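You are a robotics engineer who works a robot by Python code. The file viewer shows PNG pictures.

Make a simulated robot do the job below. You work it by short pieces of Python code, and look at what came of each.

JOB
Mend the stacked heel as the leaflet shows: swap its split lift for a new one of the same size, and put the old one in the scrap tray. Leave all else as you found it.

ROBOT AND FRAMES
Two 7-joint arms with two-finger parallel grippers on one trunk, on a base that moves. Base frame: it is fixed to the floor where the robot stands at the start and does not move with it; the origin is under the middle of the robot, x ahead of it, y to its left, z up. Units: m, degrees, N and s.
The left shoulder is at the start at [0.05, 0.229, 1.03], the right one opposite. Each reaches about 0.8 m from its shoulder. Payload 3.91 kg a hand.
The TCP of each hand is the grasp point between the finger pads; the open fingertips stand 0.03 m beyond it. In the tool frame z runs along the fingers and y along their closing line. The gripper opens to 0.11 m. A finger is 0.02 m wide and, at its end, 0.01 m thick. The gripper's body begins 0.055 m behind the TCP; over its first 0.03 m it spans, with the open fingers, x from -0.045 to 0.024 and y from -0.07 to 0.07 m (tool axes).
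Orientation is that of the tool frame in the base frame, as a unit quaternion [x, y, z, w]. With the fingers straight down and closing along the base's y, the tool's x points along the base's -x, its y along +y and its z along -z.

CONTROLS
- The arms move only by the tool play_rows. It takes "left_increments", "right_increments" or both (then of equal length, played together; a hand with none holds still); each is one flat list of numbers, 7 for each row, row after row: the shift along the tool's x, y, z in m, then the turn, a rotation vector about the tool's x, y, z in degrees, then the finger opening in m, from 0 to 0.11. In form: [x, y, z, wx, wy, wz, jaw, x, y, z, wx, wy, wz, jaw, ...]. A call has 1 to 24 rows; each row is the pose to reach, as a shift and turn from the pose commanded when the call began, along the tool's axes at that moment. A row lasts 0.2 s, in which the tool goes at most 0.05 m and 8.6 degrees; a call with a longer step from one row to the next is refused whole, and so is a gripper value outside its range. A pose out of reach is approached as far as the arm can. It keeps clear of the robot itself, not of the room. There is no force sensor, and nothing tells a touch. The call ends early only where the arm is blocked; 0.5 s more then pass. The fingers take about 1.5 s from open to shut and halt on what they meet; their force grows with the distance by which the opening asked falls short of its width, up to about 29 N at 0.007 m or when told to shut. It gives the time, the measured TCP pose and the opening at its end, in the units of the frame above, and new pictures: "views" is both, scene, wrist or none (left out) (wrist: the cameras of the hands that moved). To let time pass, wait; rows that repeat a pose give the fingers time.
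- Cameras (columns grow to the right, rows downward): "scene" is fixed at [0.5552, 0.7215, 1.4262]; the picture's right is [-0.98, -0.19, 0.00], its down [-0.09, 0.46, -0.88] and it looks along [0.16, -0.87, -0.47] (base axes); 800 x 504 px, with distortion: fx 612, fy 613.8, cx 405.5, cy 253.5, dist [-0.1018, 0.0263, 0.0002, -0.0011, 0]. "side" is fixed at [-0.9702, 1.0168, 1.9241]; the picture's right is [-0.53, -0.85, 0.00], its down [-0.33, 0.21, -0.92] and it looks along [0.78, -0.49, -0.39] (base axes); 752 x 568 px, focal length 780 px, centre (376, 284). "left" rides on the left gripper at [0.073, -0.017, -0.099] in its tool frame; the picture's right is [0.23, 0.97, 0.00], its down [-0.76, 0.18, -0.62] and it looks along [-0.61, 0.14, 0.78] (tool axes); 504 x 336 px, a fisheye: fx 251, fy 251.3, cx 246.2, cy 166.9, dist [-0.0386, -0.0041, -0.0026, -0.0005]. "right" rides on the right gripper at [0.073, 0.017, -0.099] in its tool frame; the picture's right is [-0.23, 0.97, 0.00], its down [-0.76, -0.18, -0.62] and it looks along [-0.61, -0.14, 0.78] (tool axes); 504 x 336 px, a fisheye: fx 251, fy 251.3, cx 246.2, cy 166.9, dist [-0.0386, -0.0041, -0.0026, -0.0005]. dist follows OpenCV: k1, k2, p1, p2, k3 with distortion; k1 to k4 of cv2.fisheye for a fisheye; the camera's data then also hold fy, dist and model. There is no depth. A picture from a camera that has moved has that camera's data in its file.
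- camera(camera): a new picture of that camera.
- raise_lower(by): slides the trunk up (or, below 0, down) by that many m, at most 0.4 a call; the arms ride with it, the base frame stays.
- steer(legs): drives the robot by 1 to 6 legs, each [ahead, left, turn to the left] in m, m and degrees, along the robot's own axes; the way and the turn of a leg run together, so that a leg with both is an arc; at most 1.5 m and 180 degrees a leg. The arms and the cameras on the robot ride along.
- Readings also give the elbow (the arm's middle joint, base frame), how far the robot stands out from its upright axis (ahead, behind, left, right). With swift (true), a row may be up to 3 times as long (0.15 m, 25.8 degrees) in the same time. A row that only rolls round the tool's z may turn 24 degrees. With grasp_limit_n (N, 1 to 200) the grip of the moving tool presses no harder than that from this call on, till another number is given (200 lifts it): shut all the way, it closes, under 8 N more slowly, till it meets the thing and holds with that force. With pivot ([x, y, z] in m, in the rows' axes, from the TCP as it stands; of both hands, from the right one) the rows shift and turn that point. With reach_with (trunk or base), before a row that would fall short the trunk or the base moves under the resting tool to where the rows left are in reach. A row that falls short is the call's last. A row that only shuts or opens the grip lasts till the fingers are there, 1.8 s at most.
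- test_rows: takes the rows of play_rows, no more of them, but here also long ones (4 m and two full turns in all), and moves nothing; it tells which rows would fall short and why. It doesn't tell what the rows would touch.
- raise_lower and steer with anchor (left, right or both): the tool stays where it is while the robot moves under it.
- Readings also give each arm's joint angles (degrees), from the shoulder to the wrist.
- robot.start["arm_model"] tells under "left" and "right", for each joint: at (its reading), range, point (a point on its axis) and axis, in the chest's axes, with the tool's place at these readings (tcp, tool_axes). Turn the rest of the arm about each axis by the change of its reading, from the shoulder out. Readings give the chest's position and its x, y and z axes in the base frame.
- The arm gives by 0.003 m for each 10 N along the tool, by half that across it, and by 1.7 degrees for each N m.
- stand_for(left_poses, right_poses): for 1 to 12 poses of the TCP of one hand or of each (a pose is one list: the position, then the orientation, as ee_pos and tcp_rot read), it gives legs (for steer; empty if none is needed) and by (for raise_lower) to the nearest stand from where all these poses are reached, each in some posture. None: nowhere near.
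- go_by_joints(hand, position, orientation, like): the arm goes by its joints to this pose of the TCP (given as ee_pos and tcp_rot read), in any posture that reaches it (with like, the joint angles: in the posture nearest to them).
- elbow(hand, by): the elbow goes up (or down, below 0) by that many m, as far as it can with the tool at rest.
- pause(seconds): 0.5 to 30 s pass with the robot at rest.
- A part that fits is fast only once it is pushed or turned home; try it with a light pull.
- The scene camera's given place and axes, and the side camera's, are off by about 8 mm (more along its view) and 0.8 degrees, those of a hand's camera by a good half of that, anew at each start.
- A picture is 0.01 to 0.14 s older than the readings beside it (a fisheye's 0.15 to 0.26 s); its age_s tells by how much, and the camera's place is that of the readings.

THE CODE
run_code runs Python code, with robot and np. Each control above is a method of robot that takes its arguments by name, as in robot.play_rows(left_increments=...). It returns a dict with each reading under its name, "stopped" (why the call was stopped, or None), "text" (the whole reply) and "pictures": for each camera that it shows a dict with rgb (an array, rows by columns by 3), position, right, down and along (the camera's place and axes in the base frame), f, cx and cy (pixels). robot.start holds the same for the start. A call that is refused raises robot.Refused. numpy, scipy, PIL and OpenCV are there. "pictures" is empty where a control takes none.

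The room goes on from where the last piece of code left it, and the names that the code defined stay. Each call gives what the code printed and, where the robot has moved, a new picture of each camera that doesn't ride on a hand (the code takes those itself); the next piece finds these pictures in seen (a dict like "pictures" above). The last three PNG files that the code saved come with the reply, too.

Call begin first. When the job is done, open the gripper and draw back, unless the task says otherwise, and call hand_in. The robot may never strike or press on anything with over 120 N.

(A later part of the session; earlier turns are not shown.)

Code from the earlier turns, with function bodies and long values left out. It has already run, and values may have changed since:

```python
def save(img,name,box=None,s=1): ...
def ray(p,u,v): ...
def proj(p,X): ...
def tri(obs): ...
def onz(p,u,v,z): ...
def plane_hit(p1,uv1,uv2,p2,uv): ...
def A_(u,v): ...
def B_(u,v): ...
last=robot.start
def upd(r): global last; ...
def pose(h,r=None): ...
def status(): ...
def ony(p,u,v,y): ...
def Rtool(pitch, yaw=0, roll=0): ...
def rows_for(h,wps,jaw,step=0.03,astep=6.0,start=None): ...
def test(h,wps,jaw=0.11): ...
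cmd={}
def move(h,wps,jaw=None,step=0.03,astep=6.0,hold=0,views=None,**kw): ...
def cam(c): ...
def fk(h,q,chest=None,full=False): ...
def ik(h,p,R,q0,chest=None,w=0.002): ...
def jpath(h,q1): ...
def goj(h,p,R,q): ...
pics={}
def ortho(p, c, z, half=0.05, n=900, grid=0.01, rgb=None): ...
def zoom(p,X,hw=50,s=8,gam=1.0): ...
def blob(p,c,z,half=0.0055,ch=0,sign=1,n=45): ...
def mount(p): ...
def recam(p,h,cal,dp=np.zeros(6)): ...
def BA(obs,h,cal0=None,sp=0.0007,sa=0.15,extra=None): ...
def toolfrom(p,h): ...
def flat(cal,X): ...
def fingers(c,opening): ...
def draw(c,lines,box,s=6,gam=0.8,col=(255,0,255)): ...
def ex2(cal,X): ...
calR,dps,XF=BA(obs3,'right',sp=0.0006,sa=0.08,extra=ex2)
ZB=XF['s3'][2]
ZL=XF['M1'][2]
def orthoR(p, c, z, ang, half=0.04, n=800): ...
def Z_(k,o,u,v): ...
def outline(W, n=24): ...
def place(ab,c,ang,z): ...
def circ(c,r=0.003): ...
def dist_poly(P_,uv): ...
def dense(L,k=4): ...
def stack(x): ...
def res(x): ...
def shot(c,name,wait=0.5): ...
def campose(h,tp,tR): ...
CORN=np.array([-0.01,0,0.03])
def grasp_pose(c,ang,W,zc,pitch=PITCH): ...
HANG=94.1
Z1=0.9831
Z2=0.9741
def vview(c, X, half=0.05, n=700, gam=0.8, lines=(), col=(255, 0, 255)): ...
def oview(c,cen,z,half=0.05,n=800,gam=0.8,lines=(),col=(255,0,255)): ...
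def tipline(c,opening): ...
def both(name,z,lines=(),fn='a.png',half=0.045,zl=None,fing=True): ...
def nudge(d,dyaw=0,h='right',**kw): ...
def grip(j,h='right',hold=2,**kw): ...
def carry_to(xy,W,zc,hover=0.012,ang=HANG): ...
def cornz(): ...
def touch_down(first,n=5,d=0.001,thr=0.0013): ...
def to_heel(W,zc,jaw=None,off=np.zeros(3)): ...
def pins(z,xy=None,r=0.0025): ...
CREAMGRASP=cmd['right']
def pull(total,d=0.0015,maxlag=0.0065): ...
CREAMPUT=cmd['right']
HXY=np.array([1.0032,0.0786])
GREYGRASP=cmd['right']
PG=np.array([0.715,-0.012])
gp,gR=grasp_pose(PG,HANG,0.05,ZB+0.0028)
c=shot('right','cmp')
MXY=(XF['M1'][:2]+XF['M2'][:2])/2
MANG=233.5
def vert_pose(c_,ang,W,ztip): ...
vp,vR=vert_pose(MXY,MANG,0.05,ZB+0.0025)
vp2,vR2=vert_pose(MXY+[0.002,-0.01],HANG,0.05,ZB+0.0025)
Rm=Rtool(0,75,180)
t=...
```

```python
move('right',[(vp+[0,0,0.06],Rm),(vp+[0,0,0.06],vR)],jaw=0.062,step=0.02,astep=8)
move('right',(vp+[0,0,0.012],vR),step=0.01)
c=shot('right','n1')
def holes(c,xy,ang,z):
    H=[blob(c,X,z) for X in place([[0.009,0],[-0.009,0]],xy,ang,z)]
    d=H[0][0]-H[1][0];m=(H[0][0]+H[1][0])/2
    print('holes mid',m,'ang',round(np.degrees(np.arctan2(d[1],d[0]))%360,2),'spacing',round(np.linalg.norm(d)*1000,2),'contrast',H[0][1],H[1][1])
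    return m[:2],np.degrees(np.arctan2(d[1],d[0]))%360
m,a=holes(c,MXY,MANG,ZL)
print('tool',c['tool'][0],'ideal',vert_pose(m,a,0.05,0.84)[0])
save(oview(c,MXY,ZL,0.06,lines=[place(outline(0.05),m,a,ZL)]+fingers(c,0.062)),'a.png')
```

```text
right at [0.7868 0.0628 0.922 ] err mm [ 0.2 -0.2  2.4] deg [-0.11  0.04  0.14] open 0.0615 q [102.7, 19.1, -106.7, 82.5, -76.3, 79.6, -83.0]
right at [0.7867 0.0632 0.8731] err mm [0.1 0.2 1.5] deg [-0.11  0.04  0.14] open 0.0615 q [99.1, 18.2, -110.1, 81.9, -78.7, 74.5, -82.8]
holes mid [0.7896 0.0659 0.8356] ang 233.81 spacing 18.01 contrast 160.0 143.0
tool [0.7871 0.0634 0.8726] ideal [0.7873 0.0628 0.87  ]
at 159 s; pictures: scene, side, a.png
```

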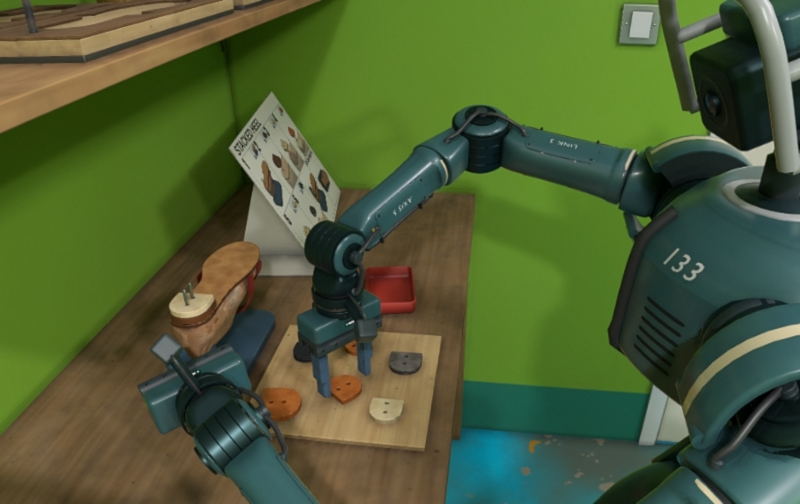

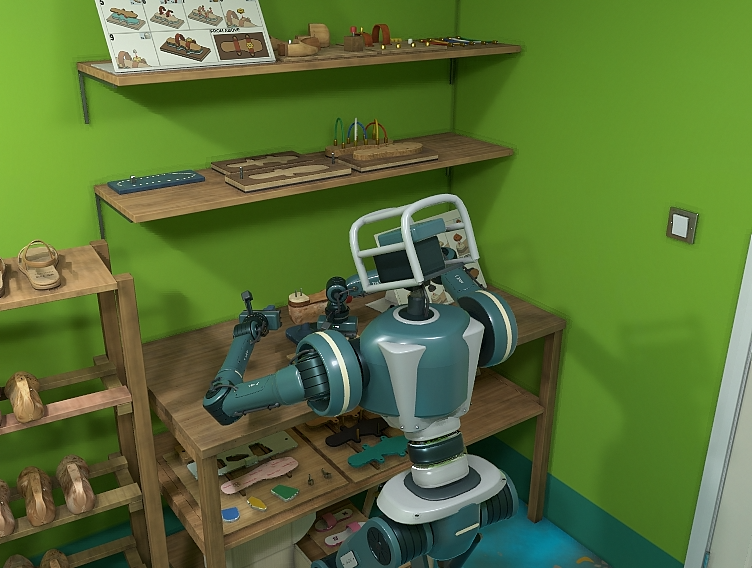

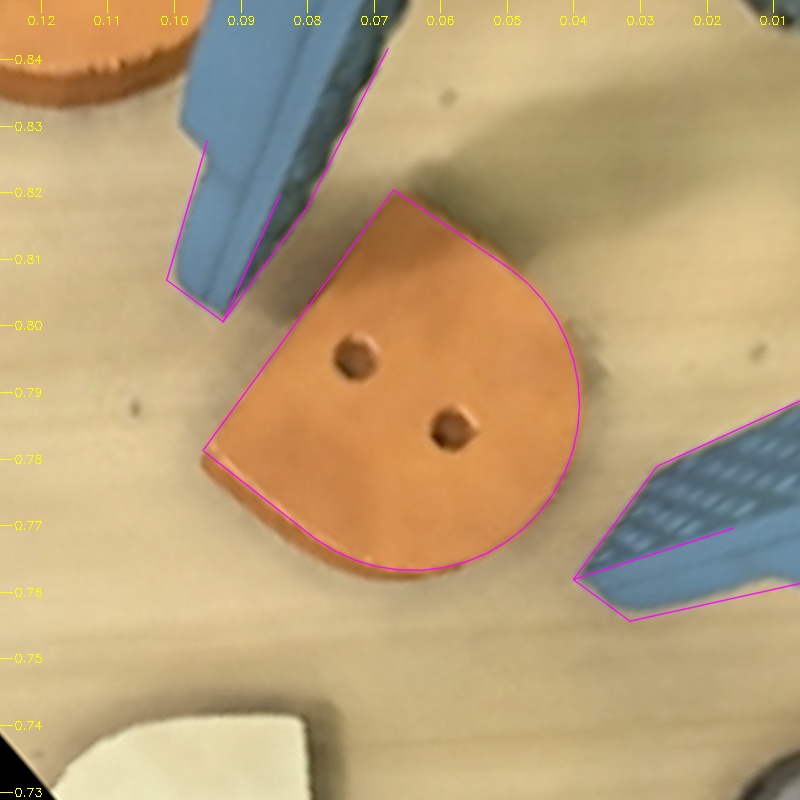

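```python
move('right',(vp+[0.0002,-0.0005,-0.0003],vR),step=0.004)
grip(0.0,hold=1)
if 0.042<last['right_opening']<0.048:
    move('right',(vp+[0,0,0.025],vR),step=0.008)
    move('right',[(vp+[0,0,0.025],Rm),(vp2+[0,0,0.025],vR2)],astep=7)
    move('right',(vp2+[0,0,0.003],vR2),step=0.006)
    move('right',(vp2+[0,0,-0.0005],vR2),step=0.0015)
    c=shot('right','n2');NXY=MXY+[0.002,-0.01]
    m,a=holes(c,NXY,HANG,ZL)
    save(oview(c,NXY,ZL,0.06,lines=[place(outline(0.05),m,a,ZL)]),'a.png')
```

```text
right at [0.7876 0.063  0.8587] err mm [ 0.8  0.5 -0.6] deg [-0.11  0.04  0.14] open 0.0615 q [97.9, 18.2, -110.7, 81.7, -79.6, 73.4, -82.8]
right at [0.7877 0.0629 0.8587] err mm [ 0.9  0.4 -0.6] deg [-0.11  0.04  0.14] open 0.0453 q [97.9, 18.2, -110.7, 81.7, -79.6, 73.4, -82.8]
right at [0.7865 0.0622 0.8862] err mm [-0.1 -0.8  1.6] deg [-0.11  0.04  0.14] open 0.0453 q [100.3, 18.7, -109.1, 82.6, -78.1, 75.9, -82.6]
right at [0.7889 0.06   0.885 ] err mm [-1.8 -0.1  0.4] deg [-0.    0.11  0.14] open 0.0453 q [105.9, 16.1, -118.7, 81.5, -70.0, 69.5, 53.7]
right at [0.7908 0.0589 0.8623] err mm [ 0.1 -1.2 -0.3] deg [-0.12  0.11  0.26] open 0.0453 q [103.5, 15.6, -119.6, 80.6, -71.5, 67.5, 53.6]
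right at [0.7908 0.0591 0.8597] err mm [ 0.1 -1.   0.6] deg [-0.12  0.11  0.26] open 0.0453 q [103.2, 15.5, -119.7, 80.7, -71.7, 67.2, 53.8]
holes mid [0.7912 0.0559 0.8356] ang 94.38 spacing 18.05 contrast 95.0 94.0
at 169 s; pictures: scene, side, a.png
```

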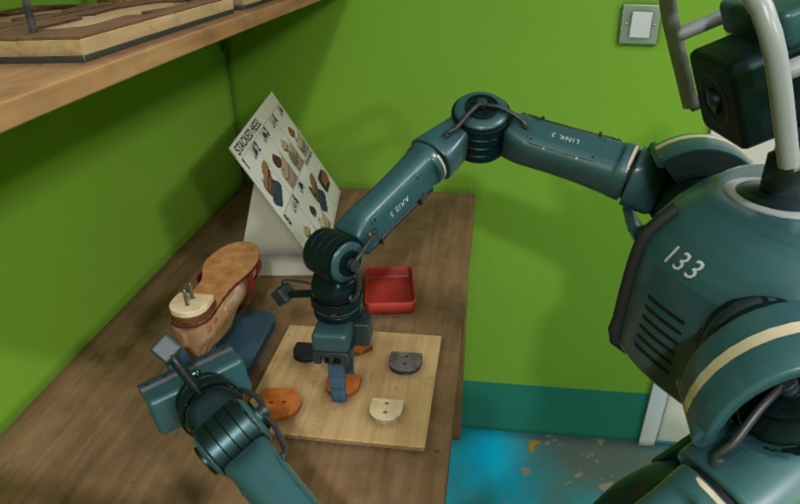

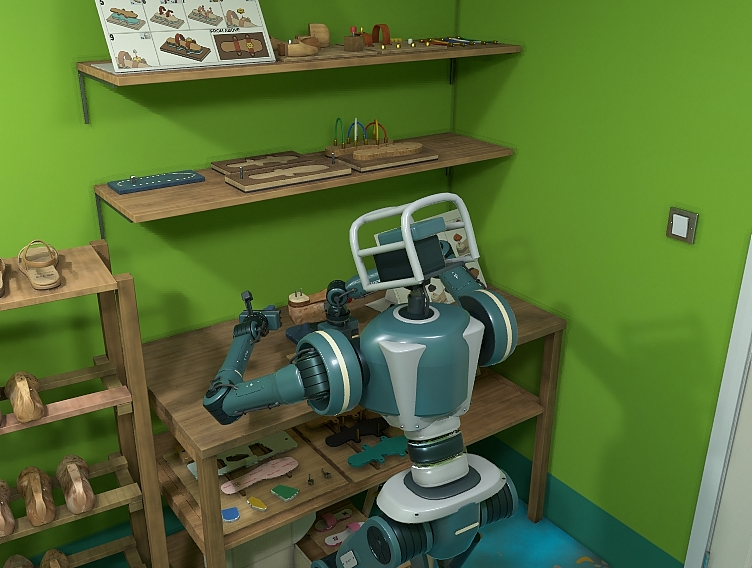

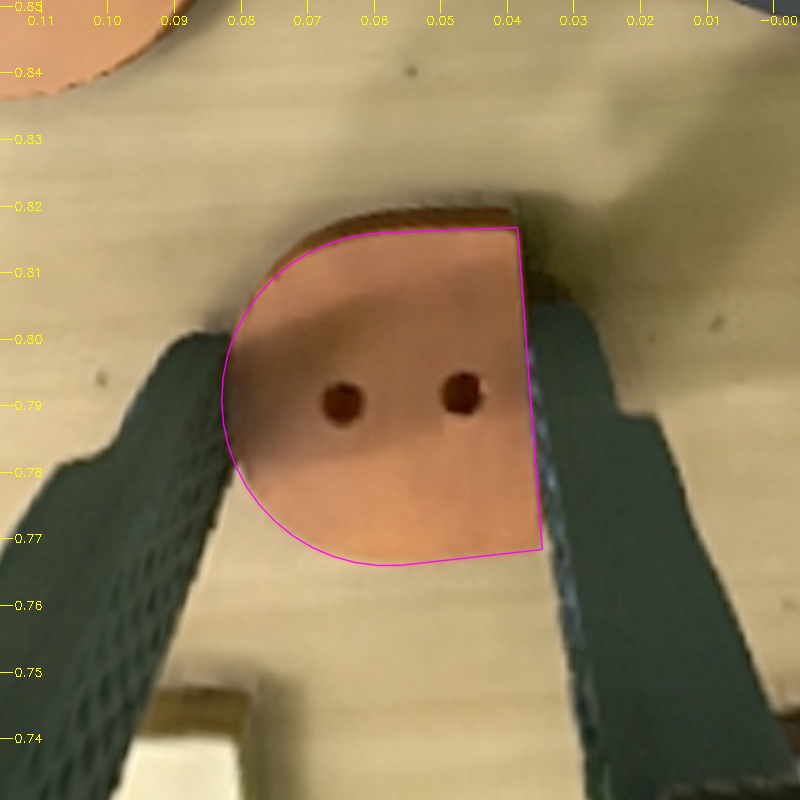

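```python
grip(0.062)
move('right',(vp2+[0,0,0.035],vR2),step=0.01)
gp,gR=grasp_pose(NXY,HANG,0.05,ZB+0.002)
move('right',(gp+[0,0,0.035],gR),step=0.02)
move('right',(gp+[0,0,0.010],gR),step=0.008)
c=shot('right','n3');m,a=holes(c,NXY,HANG,ZL)
ip,iR=grasp_pose(m,a,0.05,0.84);d=ip-c['tool'][0];print('shift needed',d[:2]*1000,'yaw',a-HANG)
move('right',(np.r_[cmd['right'][0][:2]+d[:2],gp[2]],gR),step=0.004)
c=shot('right','n4');m,a=holes(c,NXY,HANG,ZL)
ip,iR=grasp_pose(m,a,0.05,0.84);d=ip-c['tool'][0];print('shift needed',d[:2]*1000,'yaw',a-HANG,'corner',c['tool'][0]+c['tool'][1].apply(CORN))
save(oview(c,NXY,ZL,0.06,lines=[place(outline(0.05),m,a,ZL)]+tipline(c,0.062)),'a.png')
```

```text
right at [0.7908 0.0591 0.8596] err mm [ 0.1 -1.   0.5] deg [-0.12  0.11  0.26] open 0.0623 q [103.2, 15.5, -119.7, 80.7, -71.7, 67.2, 53.8]
right at [0.7897 0.059  0.8952] err mm [-1.  -1.1  0.6] deg [-0.    0.11  0.26] open 0.0623 q [107.9, 16.1, -119.3, 81.9, -68.2, 69.8, 53.1]
right at [0.7776 0.0592 0.8938] err mm [-0.8 -0.   0.3] deg [-0.   -0.03 -0.08] open 0.0623 q [113.9, 20.4, -128.0, 114.4, -127.3, 57.5, 106.9]
right at [0.7785 0.059  0.8698] err mm [ 0.1 -0.2  1.3] deg [-0.04 -0.03  0.03] open 0.0623 q [108.0, 21.3, -126.6, 113.1, -132.0, 59.5, 107.1]
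holes mid [0.7932 0.0574 0.8356] ang 94.11 spacing 18.13 contrast 97.0 125.0
shift needed [1.9328 1.2248] yaw 0.00897392874529146
right at [0.7803 0.0605 0.8589] err mm [-0.   0.   0.4] deg [-0.04 -0.03  0.03] open 0.0623 q [106.3, 20.6, -126.8, 111.8, -133.4, 59.2, 107.5]
holes mid [0.7922 0.057  0.8356] ang 94.3 spacing 18.02 contrast 93.0 120.0
shift needed [-0.8365 -0.4147] yaw 0.2041494704179314 corner [0.792  0.0612 0.8293]
at 176 s; pictures: scene, side, a.png
```

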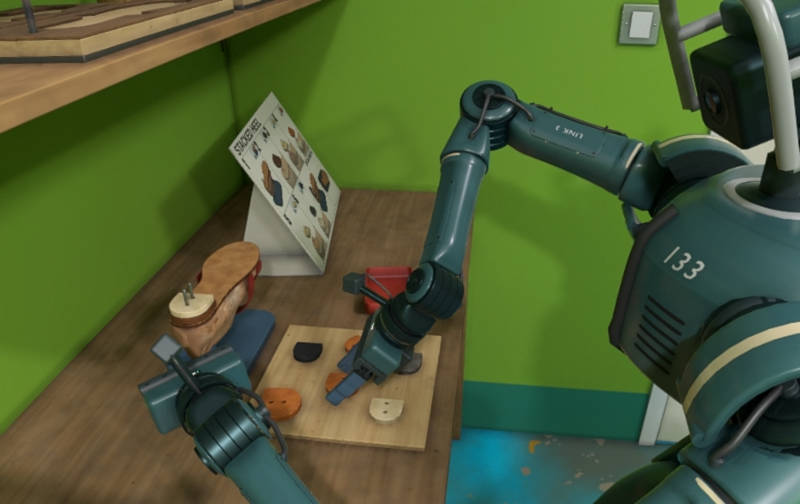

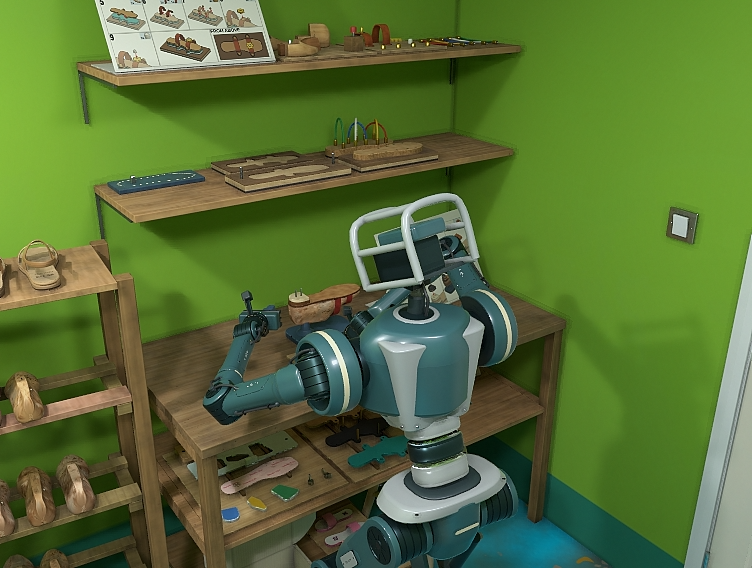

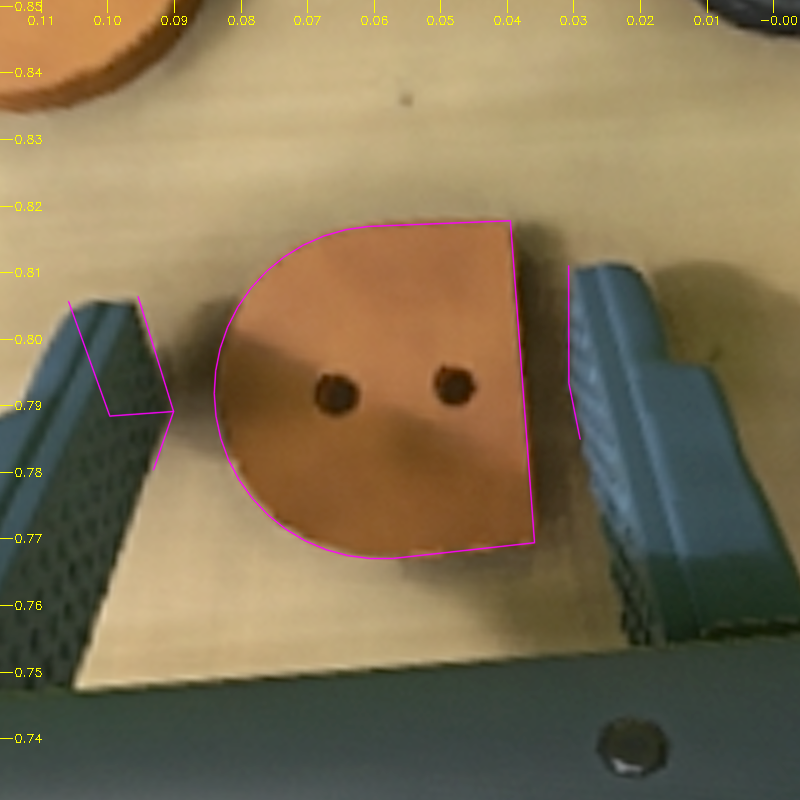

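```python
nudge([-0.0005,-0.0003,0])
grip(0.0,hold=1)
nudge([0,0,0.03],step=0.008)
c=shot('right','n5')
def at(p,T):
    q=dict(p);q['tool']=T;return recam(q,'right',calR)
cn=at(pics['n5'],GREYGRASP);cg=at(pics['m4'],GREYGRASP);cg3=at(pics['m3'],GREYGRASP)
m,a=holes(cn,HXY,HANG,Z2)
L=[place(outline(0.05),m,a,Z2)]+[circ(x,0.0032) for x in place([[0.009,0],[-0.009,0]],m,a,Z2)]
save(np.hstack([oview(x,HXY,Z2,0.033,n=560,lines=L) for x in (cn,cg,cg3)]),'a.png')
```

```text
right at [0.7787 0.059  0.86  ] err mm [-1.1 -1.2  1.5] deg [-0.04 -0.03  0.03] open 0.0623 q [106.3, 20.7, -126.8, 112.0, -133.5, 59.4, 107.6]
right at [0.7787 0.059  0.8601] err mm [-1.1 -1.2  1.6] deg [-0.04  0.08  0.03] open 0.045 q [106.2, 20.7, -126.8, 112.0, -133.6, 59.5, 107.6]
right at [0.779  0.0599 0.8885] err mm [-0.8 -0.3 -0. ] deg [0.06 0.23 0.07] open 0.045 q [109.7, 22.2, -124.7, 113.6, -129.1, 60.3, 104.6]
holes mid [1.0021 0.0823 0.9741] ang 81.37 spacing 21.49 contrast 30.5 33.0
at 179 s; pictures: scene, side, a.png
```

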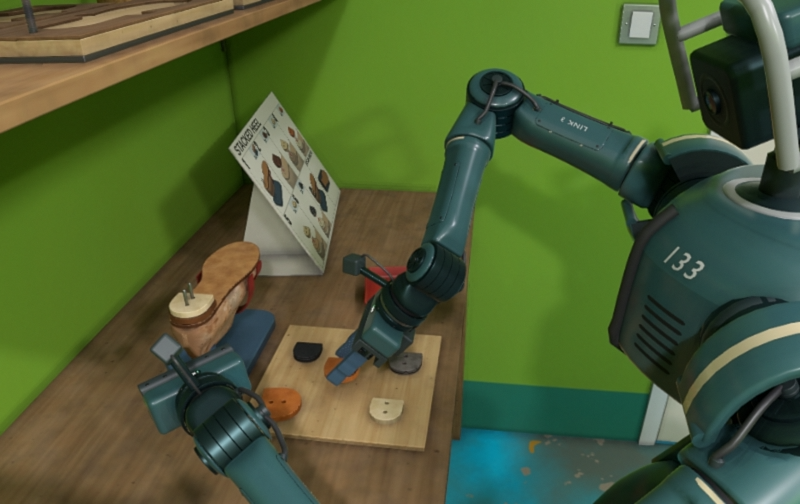

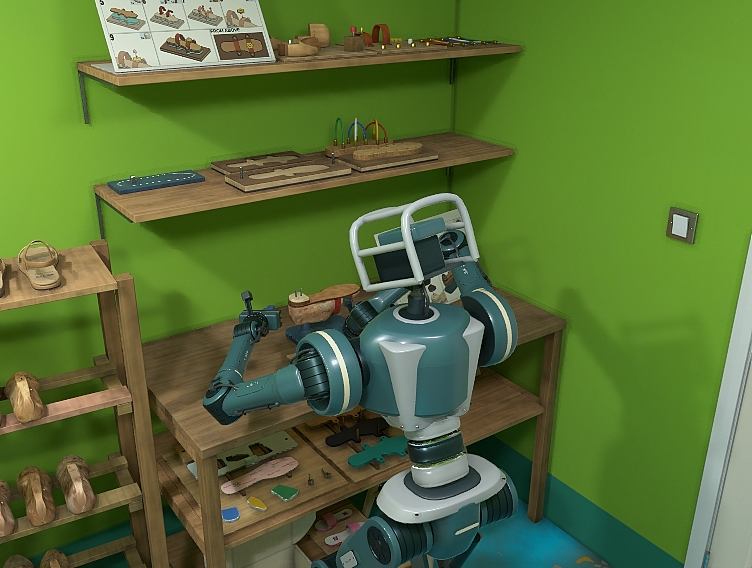

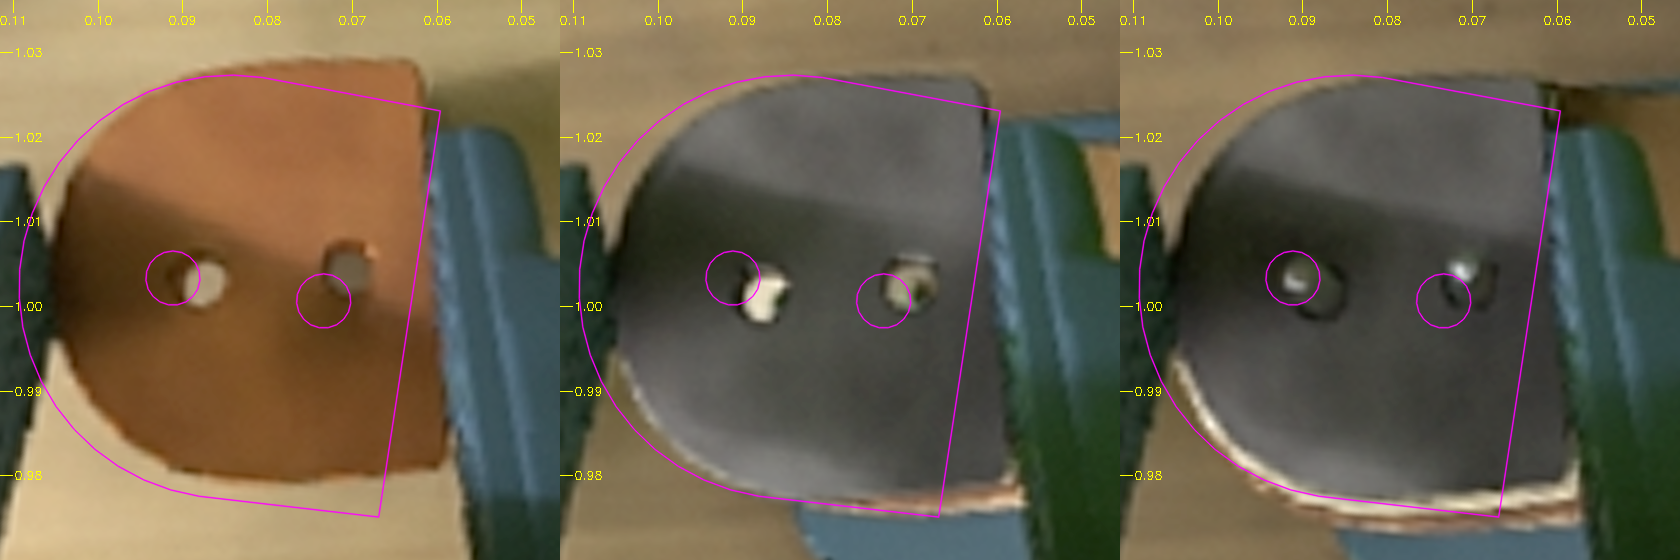

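```python
FW=np.array([np.cos(np.radians(4.1)),np.sin(np.radians(4.1)),0])
def over_heel(T,dz,jaw=None):
    p,R=cmd['right'];gp,gR=T
    move('right',[(np.r_[min(p[0],0.86),p[1],max(p[2],0.98)],R),(np.array([0.88,gp[1]-0.02,1.06]),gR),(np.r_[gp[:2],1.06],gR)],step=0.02,jaw=jaw)
    move('right',(gp+[0,0,dz],gR),step=0.006)
NEWT=(GREYGRASP[0]-0.0018*FW,GREYGRASP[1])
over_heel(NEWT,0.0325)
def compare(a,b,z,zl,fn='a.png',shift=np.zeros(3),T=None):
    # a, b: picture names; right views with a common tool pose, left views with a common camera
    T=T or pics[b]['tool']
    top=[oview(at(pics[a],(T[0]+shift,T[1])),HXY,z,0.04,n=560),oview(at(pics[b],T),HXY,z,0.04,n=560)]
    cl=pics[b+'L']['c'];ca=dict(cl);ca['rgb']=pics[a+'L']['rgb']
    bot=[vview(x,[*HXY,zl],0.04,n=560) for x in (ca,cl)]
    mix=lambda A,B:np.stack([A.mean(2),B.mean(2),B.mean(2)],2).astype(np.uint8)
    save(np.vstack([np.hstack(top+[mix(*top)]),np.hstack(bot+[mix(*bot)])]),fn)
shot('right','n6');shot('left','n6L',0)
compare('n6','m4',1.007,0.985)
```

```text
right at [0.9886 0.084  1.0603] err mm [-0.5  2.1  0.3] deg [-0.    0.08 -0.07] open 0.045 q [109.3, 4.0, -110.5, 47.4, -89.3, 58.5, 43.5]
right at [0.9895 0.0824 1.0298] err mm [0.4 0.5 0.6] deg [-0.04 -0.03  0.03] open 0.045 q [107.2, 4.9, -112.0, 50.0, -91.6, 55.7, 46.6]
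at 185 s; pictures: scene, side, a.png
```

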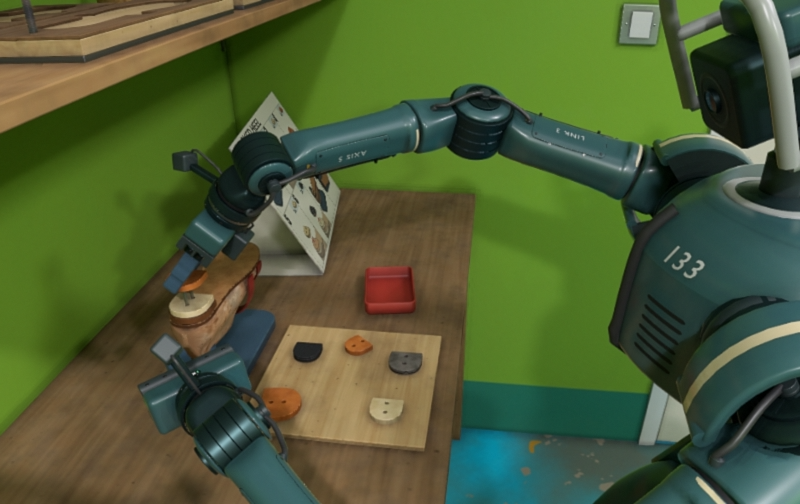

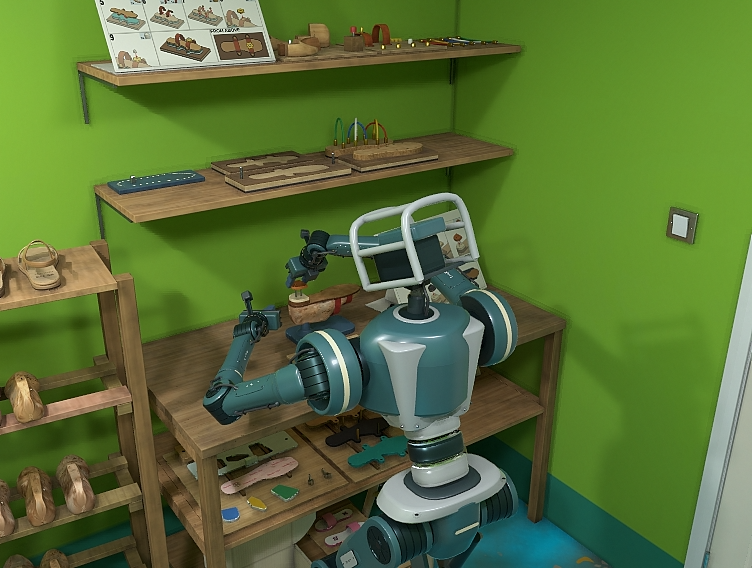

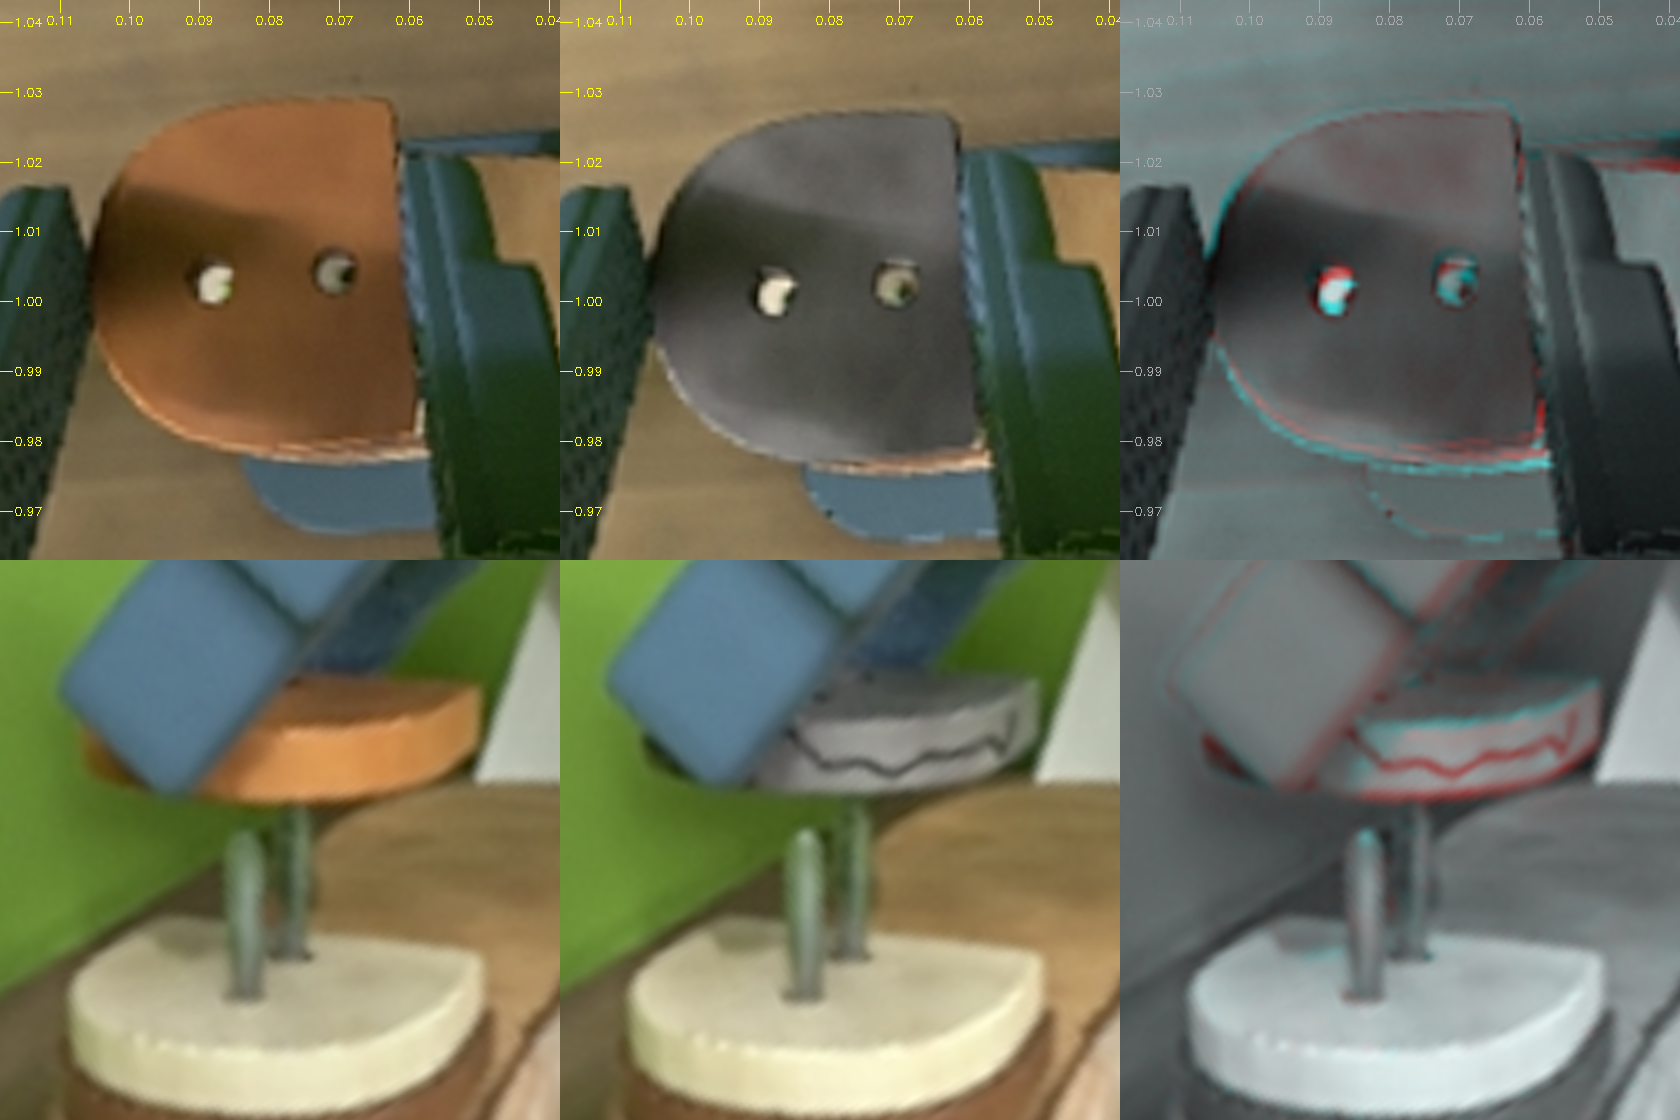

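```python
import io,contextlib
def sink(total,d=0.002,maxlag=0.003):
    done=0
    while done<total-1e-6:
        s=min(d,total-done)
        with contextlib.redirect_stdout(io.StringIO()): nudge([0,0,-s],step=0.001)
        done+=s;e=(pose('right')[0]-cmd['right'][0])*1000
        print(round(done*1000,1),'z',last['right_ee_pos'][2],'err',np.round(e,1),last['right_opening'],last['stopped'])
        if e[2]>maxlag*1000 or last['stopped']: return False
    return True
ok=sink(0.016)
c,l=both('n7',0.99,(),'a.png',fing=False,zl=0.982)
```

```text
2.0 z 1.0284 err [0.5 0.7 1.2] 0.045 None
4.0 z 1.026 err [-0.1 -0.   0.8] 0.045 None
6.0 z 1.0234 err [-0.3  1.4  0.2] 0.045 None
8.0 z 1.0215 err [-0.7 -1.1  0.3] 0.045 None
10.0 z 1.0194 err [1.2 0.1 0.2] 0.045 None
12.0 z 1.0176 err [-0.  -0.8  0.4] 0.045 None
14.0 z 1.0148 err [ 0.1 -0.2 -0.4] 0.045 None
16.0 z 1.0138 err [0.2 0.4 0.6] 0.045 None
corner at [1.0013 0.0827 0.9838] open 0.045
at 193 s; pictures: scene, side, a.png
```

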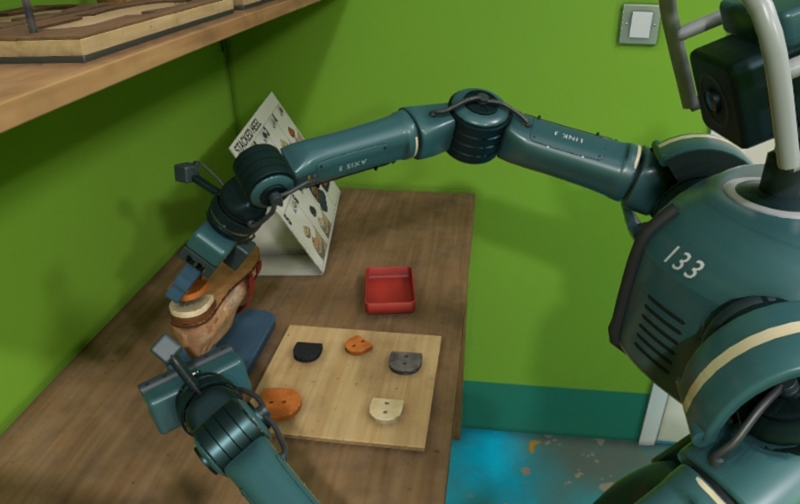

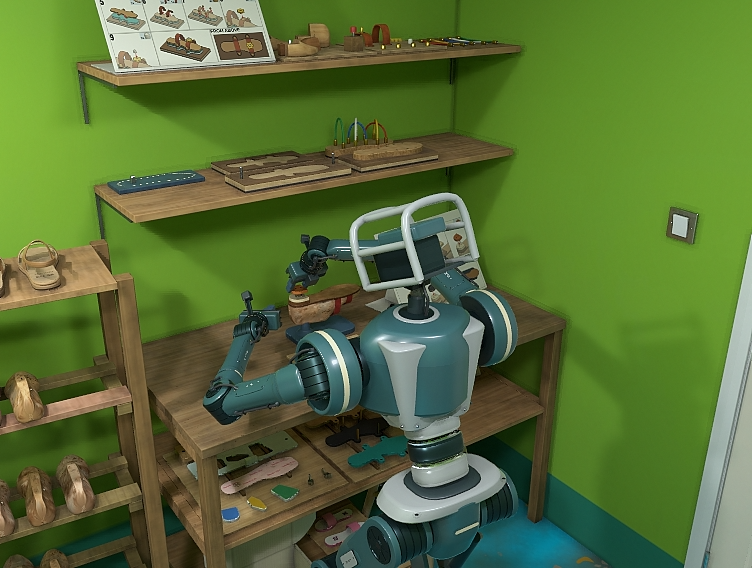

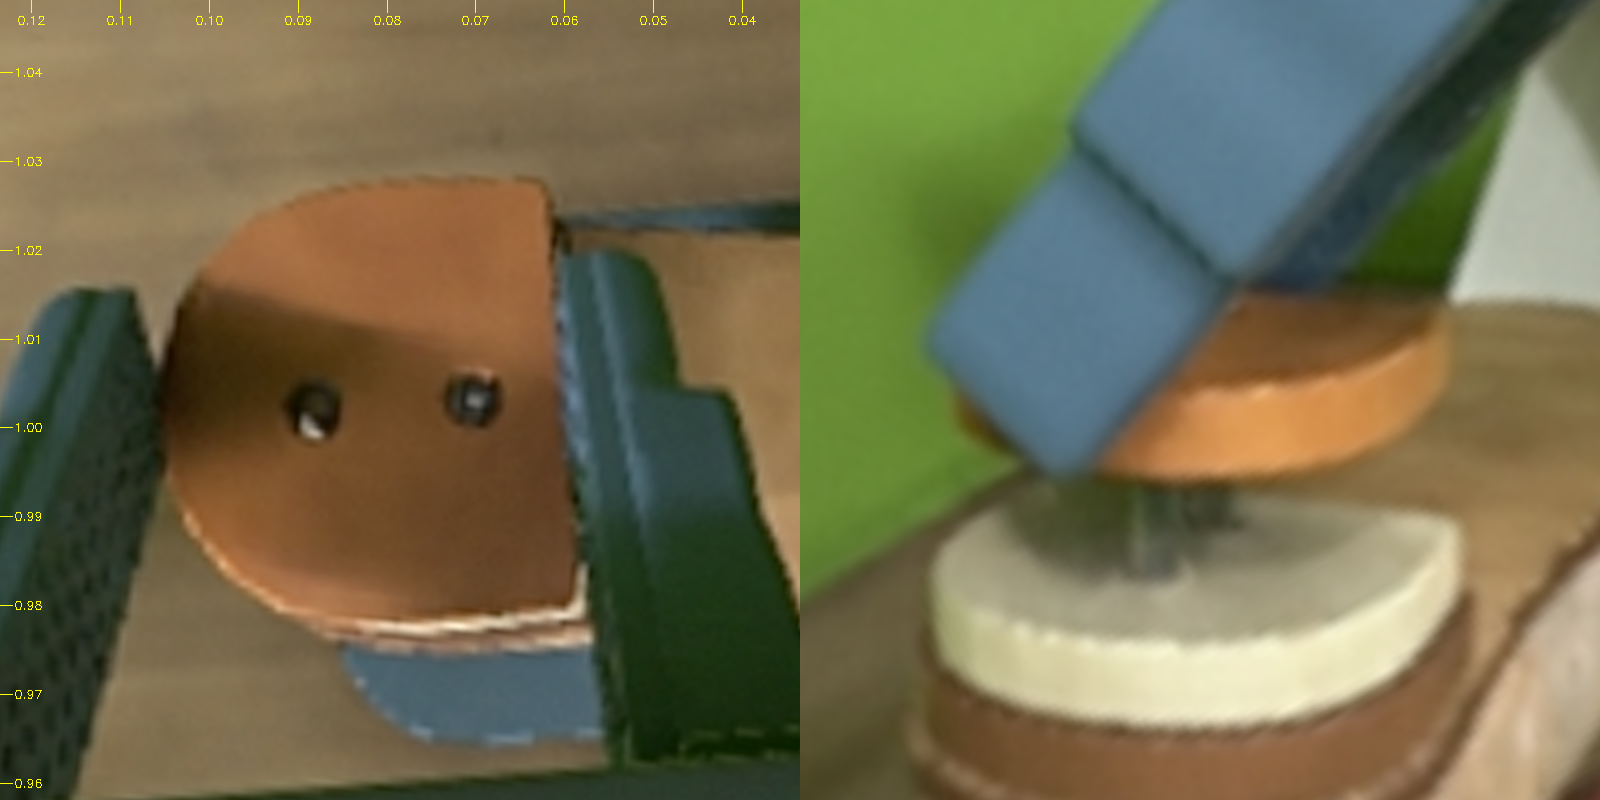

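```python
ok=sink(0.014)
ok=sink(0.004,d=0.001,maxlag=0.0025)
shot('right','n8');shot('left','n8L',0)
compare('n8','m3',Z2,0.972)
```

```text
2.0 z 1.0123 err [-0.2 -0.1  1.1] 0.045 None
4.0 z 1.0099 err [0.9 0.6 0.7] 0.045 None
6.0 z 1.0064 err [-0.3 -0.  -0.8] 0.045 None
8.0 z 1.0063 err [ 0.4 -0.8  1.1] 0.045 None
10.0 z 1.0038 err [0.6 0.2 0.6] 0.045 None
12.0 z 1.0029 err [ 0.1 -0.7  1.7] 0.045 None
14.0 z 1.0002 err [0.2 0.7 1. ] 0.045 None
1.0 z 0.9985 err [ 0.7 -0.4  0.3] 0.045 None
2.0 z 0.9978 err [-0.4 -0.5  0.6] 0.045 None
3.0 z 0.9979 err [0.5 0.2 1.7] 0.045 None
4.0 z 0.9976 err [0.4 0.2 2.4] 0.045 None
at 202 s; pictures: scene, side, a.png
```

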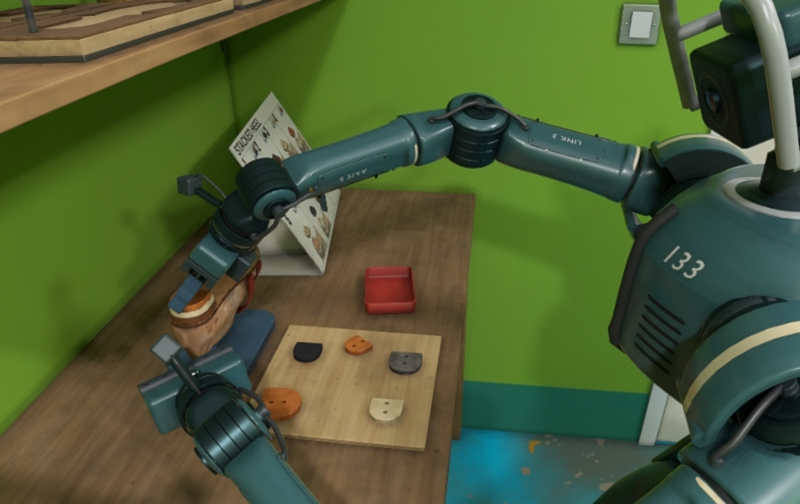

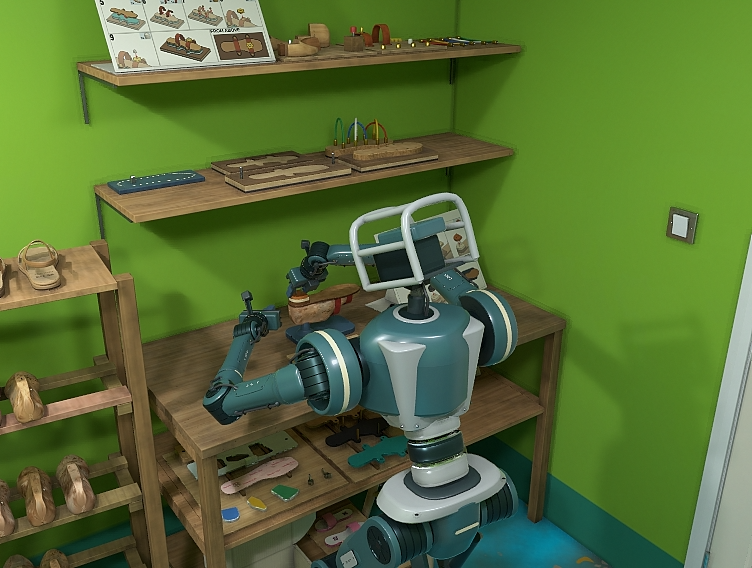

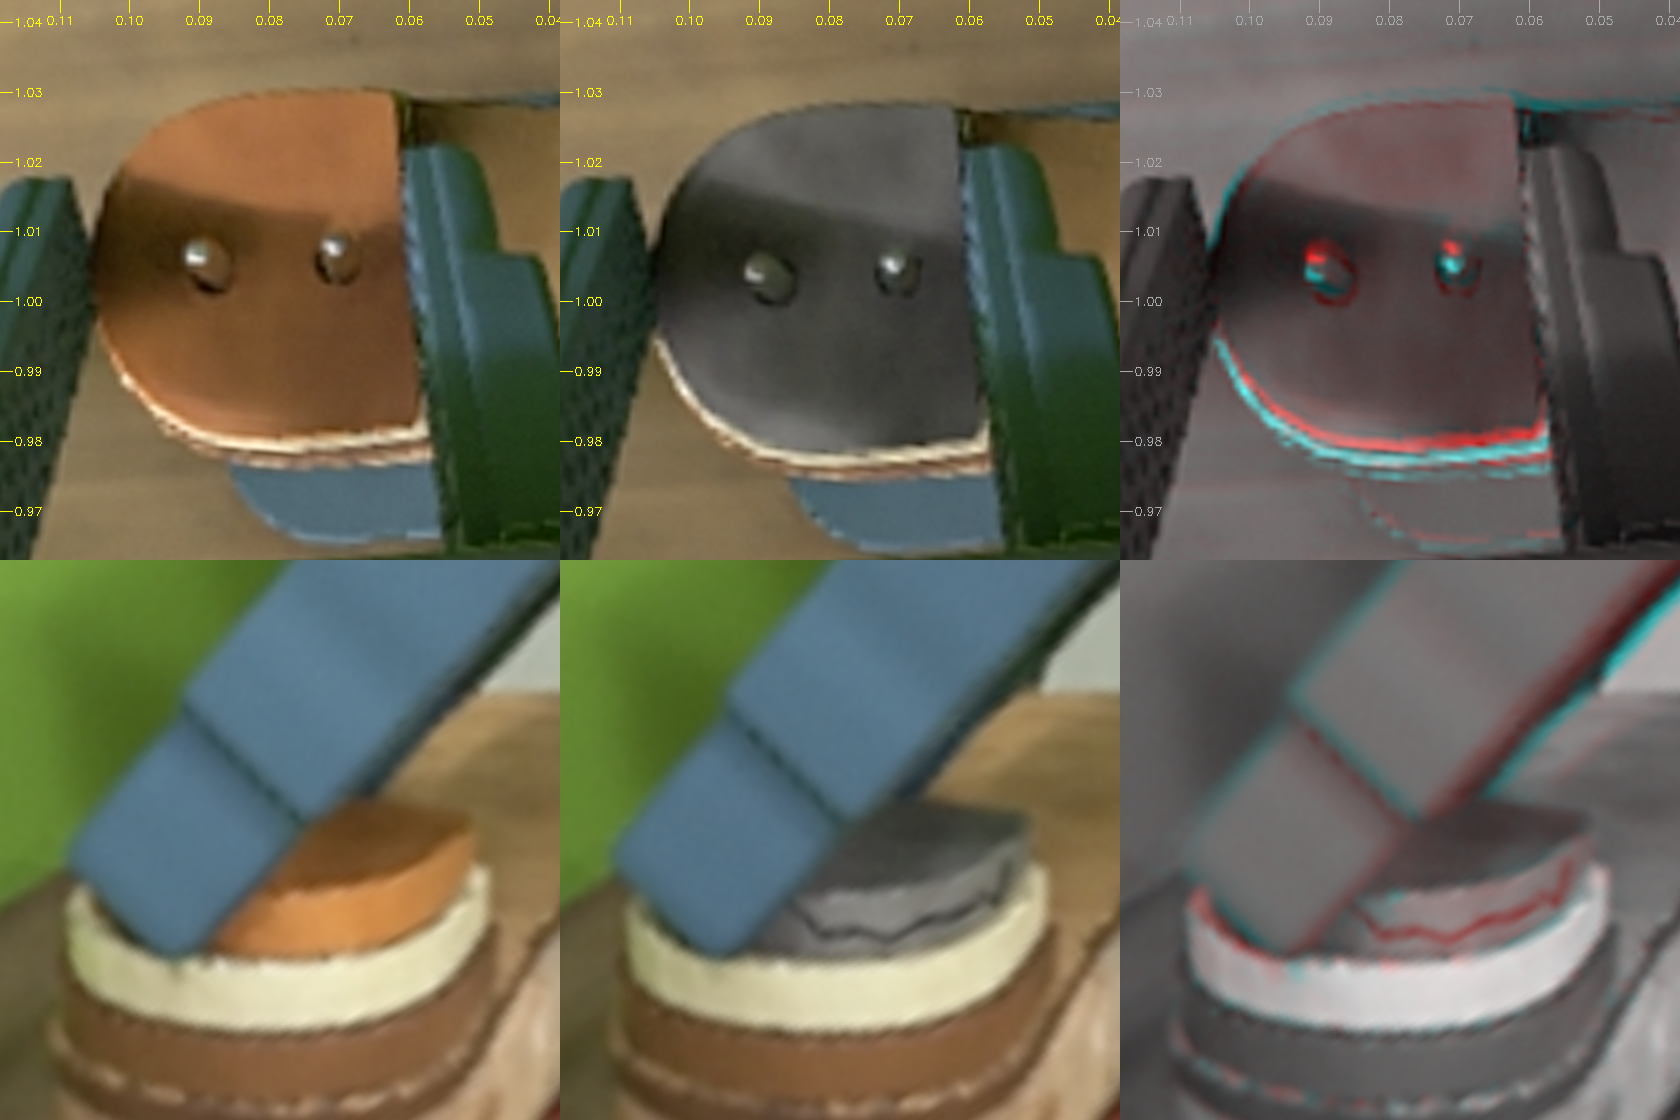

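```python
nudge([0,0,0.0015])
grip(0.062)
nudge([0,0,0.05],step=0.008)
c,l=both('n9',Z2,(),'a.png',fing=False,zl=0.972)
def to_board(T,jaw,dz=0.012):
    gp,gR=T;p,R=cmd['right']
    move('right',[(np.r_[p[:2],max(p[2],1.05)],R),(np.r_[0.88,0.07,1.05],gR),(np.r_[gp[:2],0.99],gR),(gp+[0,0,0.03],gR)],step=0.02,jaw=jaw)
    move('right',(gp+[0,0,dz],gR),step=0.006)
to_board(CREAMPUT,0.060,dz=0.0003)
c=shot('right','c1')
m,a=holes(at(pics['c1'],CREAMGRASP),HXY,HANG,Z1);m,a=holes(at(pics['p3'],CREAMGRASP),HXY,HANG,Z1)
```

```text
right at [0.9895 0.082  0.9976] err mm [0.4 0.1 0.9] deg [-0.04 -0.03  0.03] open 0.045 q [104.8, 5.4, -113.6, 51.8, -94.2, 52.9, 49.5]
right at [0.9889 0.0823 0.9974] err mm [-0.2  0.4  0.7] deg [-0.   -0.03 -0.08] open 0.062 q [104.9, 5.5, -113.6, 52.1, -94.2, 53.0, 49.7]
right at [0.9869 0.0826 1.0464] err mm [-2.2  0.7 -0.3] deg [ 0.07 -0.02  0.07] open 0.062 q [108.4, 4.8, -110.6, 49.2, -91.0, 57.5, 45.1]
corner at [0.9989 0.0836 1.0172] open 0.062
right at [0.7058 0.1006 0.8898] err mm [ 0.3 -0.1  0.8] deg [ 0.03 -0.02  0.18] open 0.06 q [113.6, 12.0, -124.8, 123.1, -127.9, 67.6, 120.6]
right at [0.7032 0.1005 0.861 ] err mm [-2.3 -0.2  1.7] deg [-0.04 -0.03  0.03] open 0.06 q [109.6, 10.2, -127.4, 121.8, -132.7, 67.8, 123.7]
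holes mid [1.0049 0.0782 0.9831] ang 95.33 spacing 17.58 contrast 110.5 167.0
holes mid [1.0033 0.0787 0.9831] ang 94.02 spacing 17.66 contrast 104.5 171.0
at 212 s; pictures: scene, side, a.png
```

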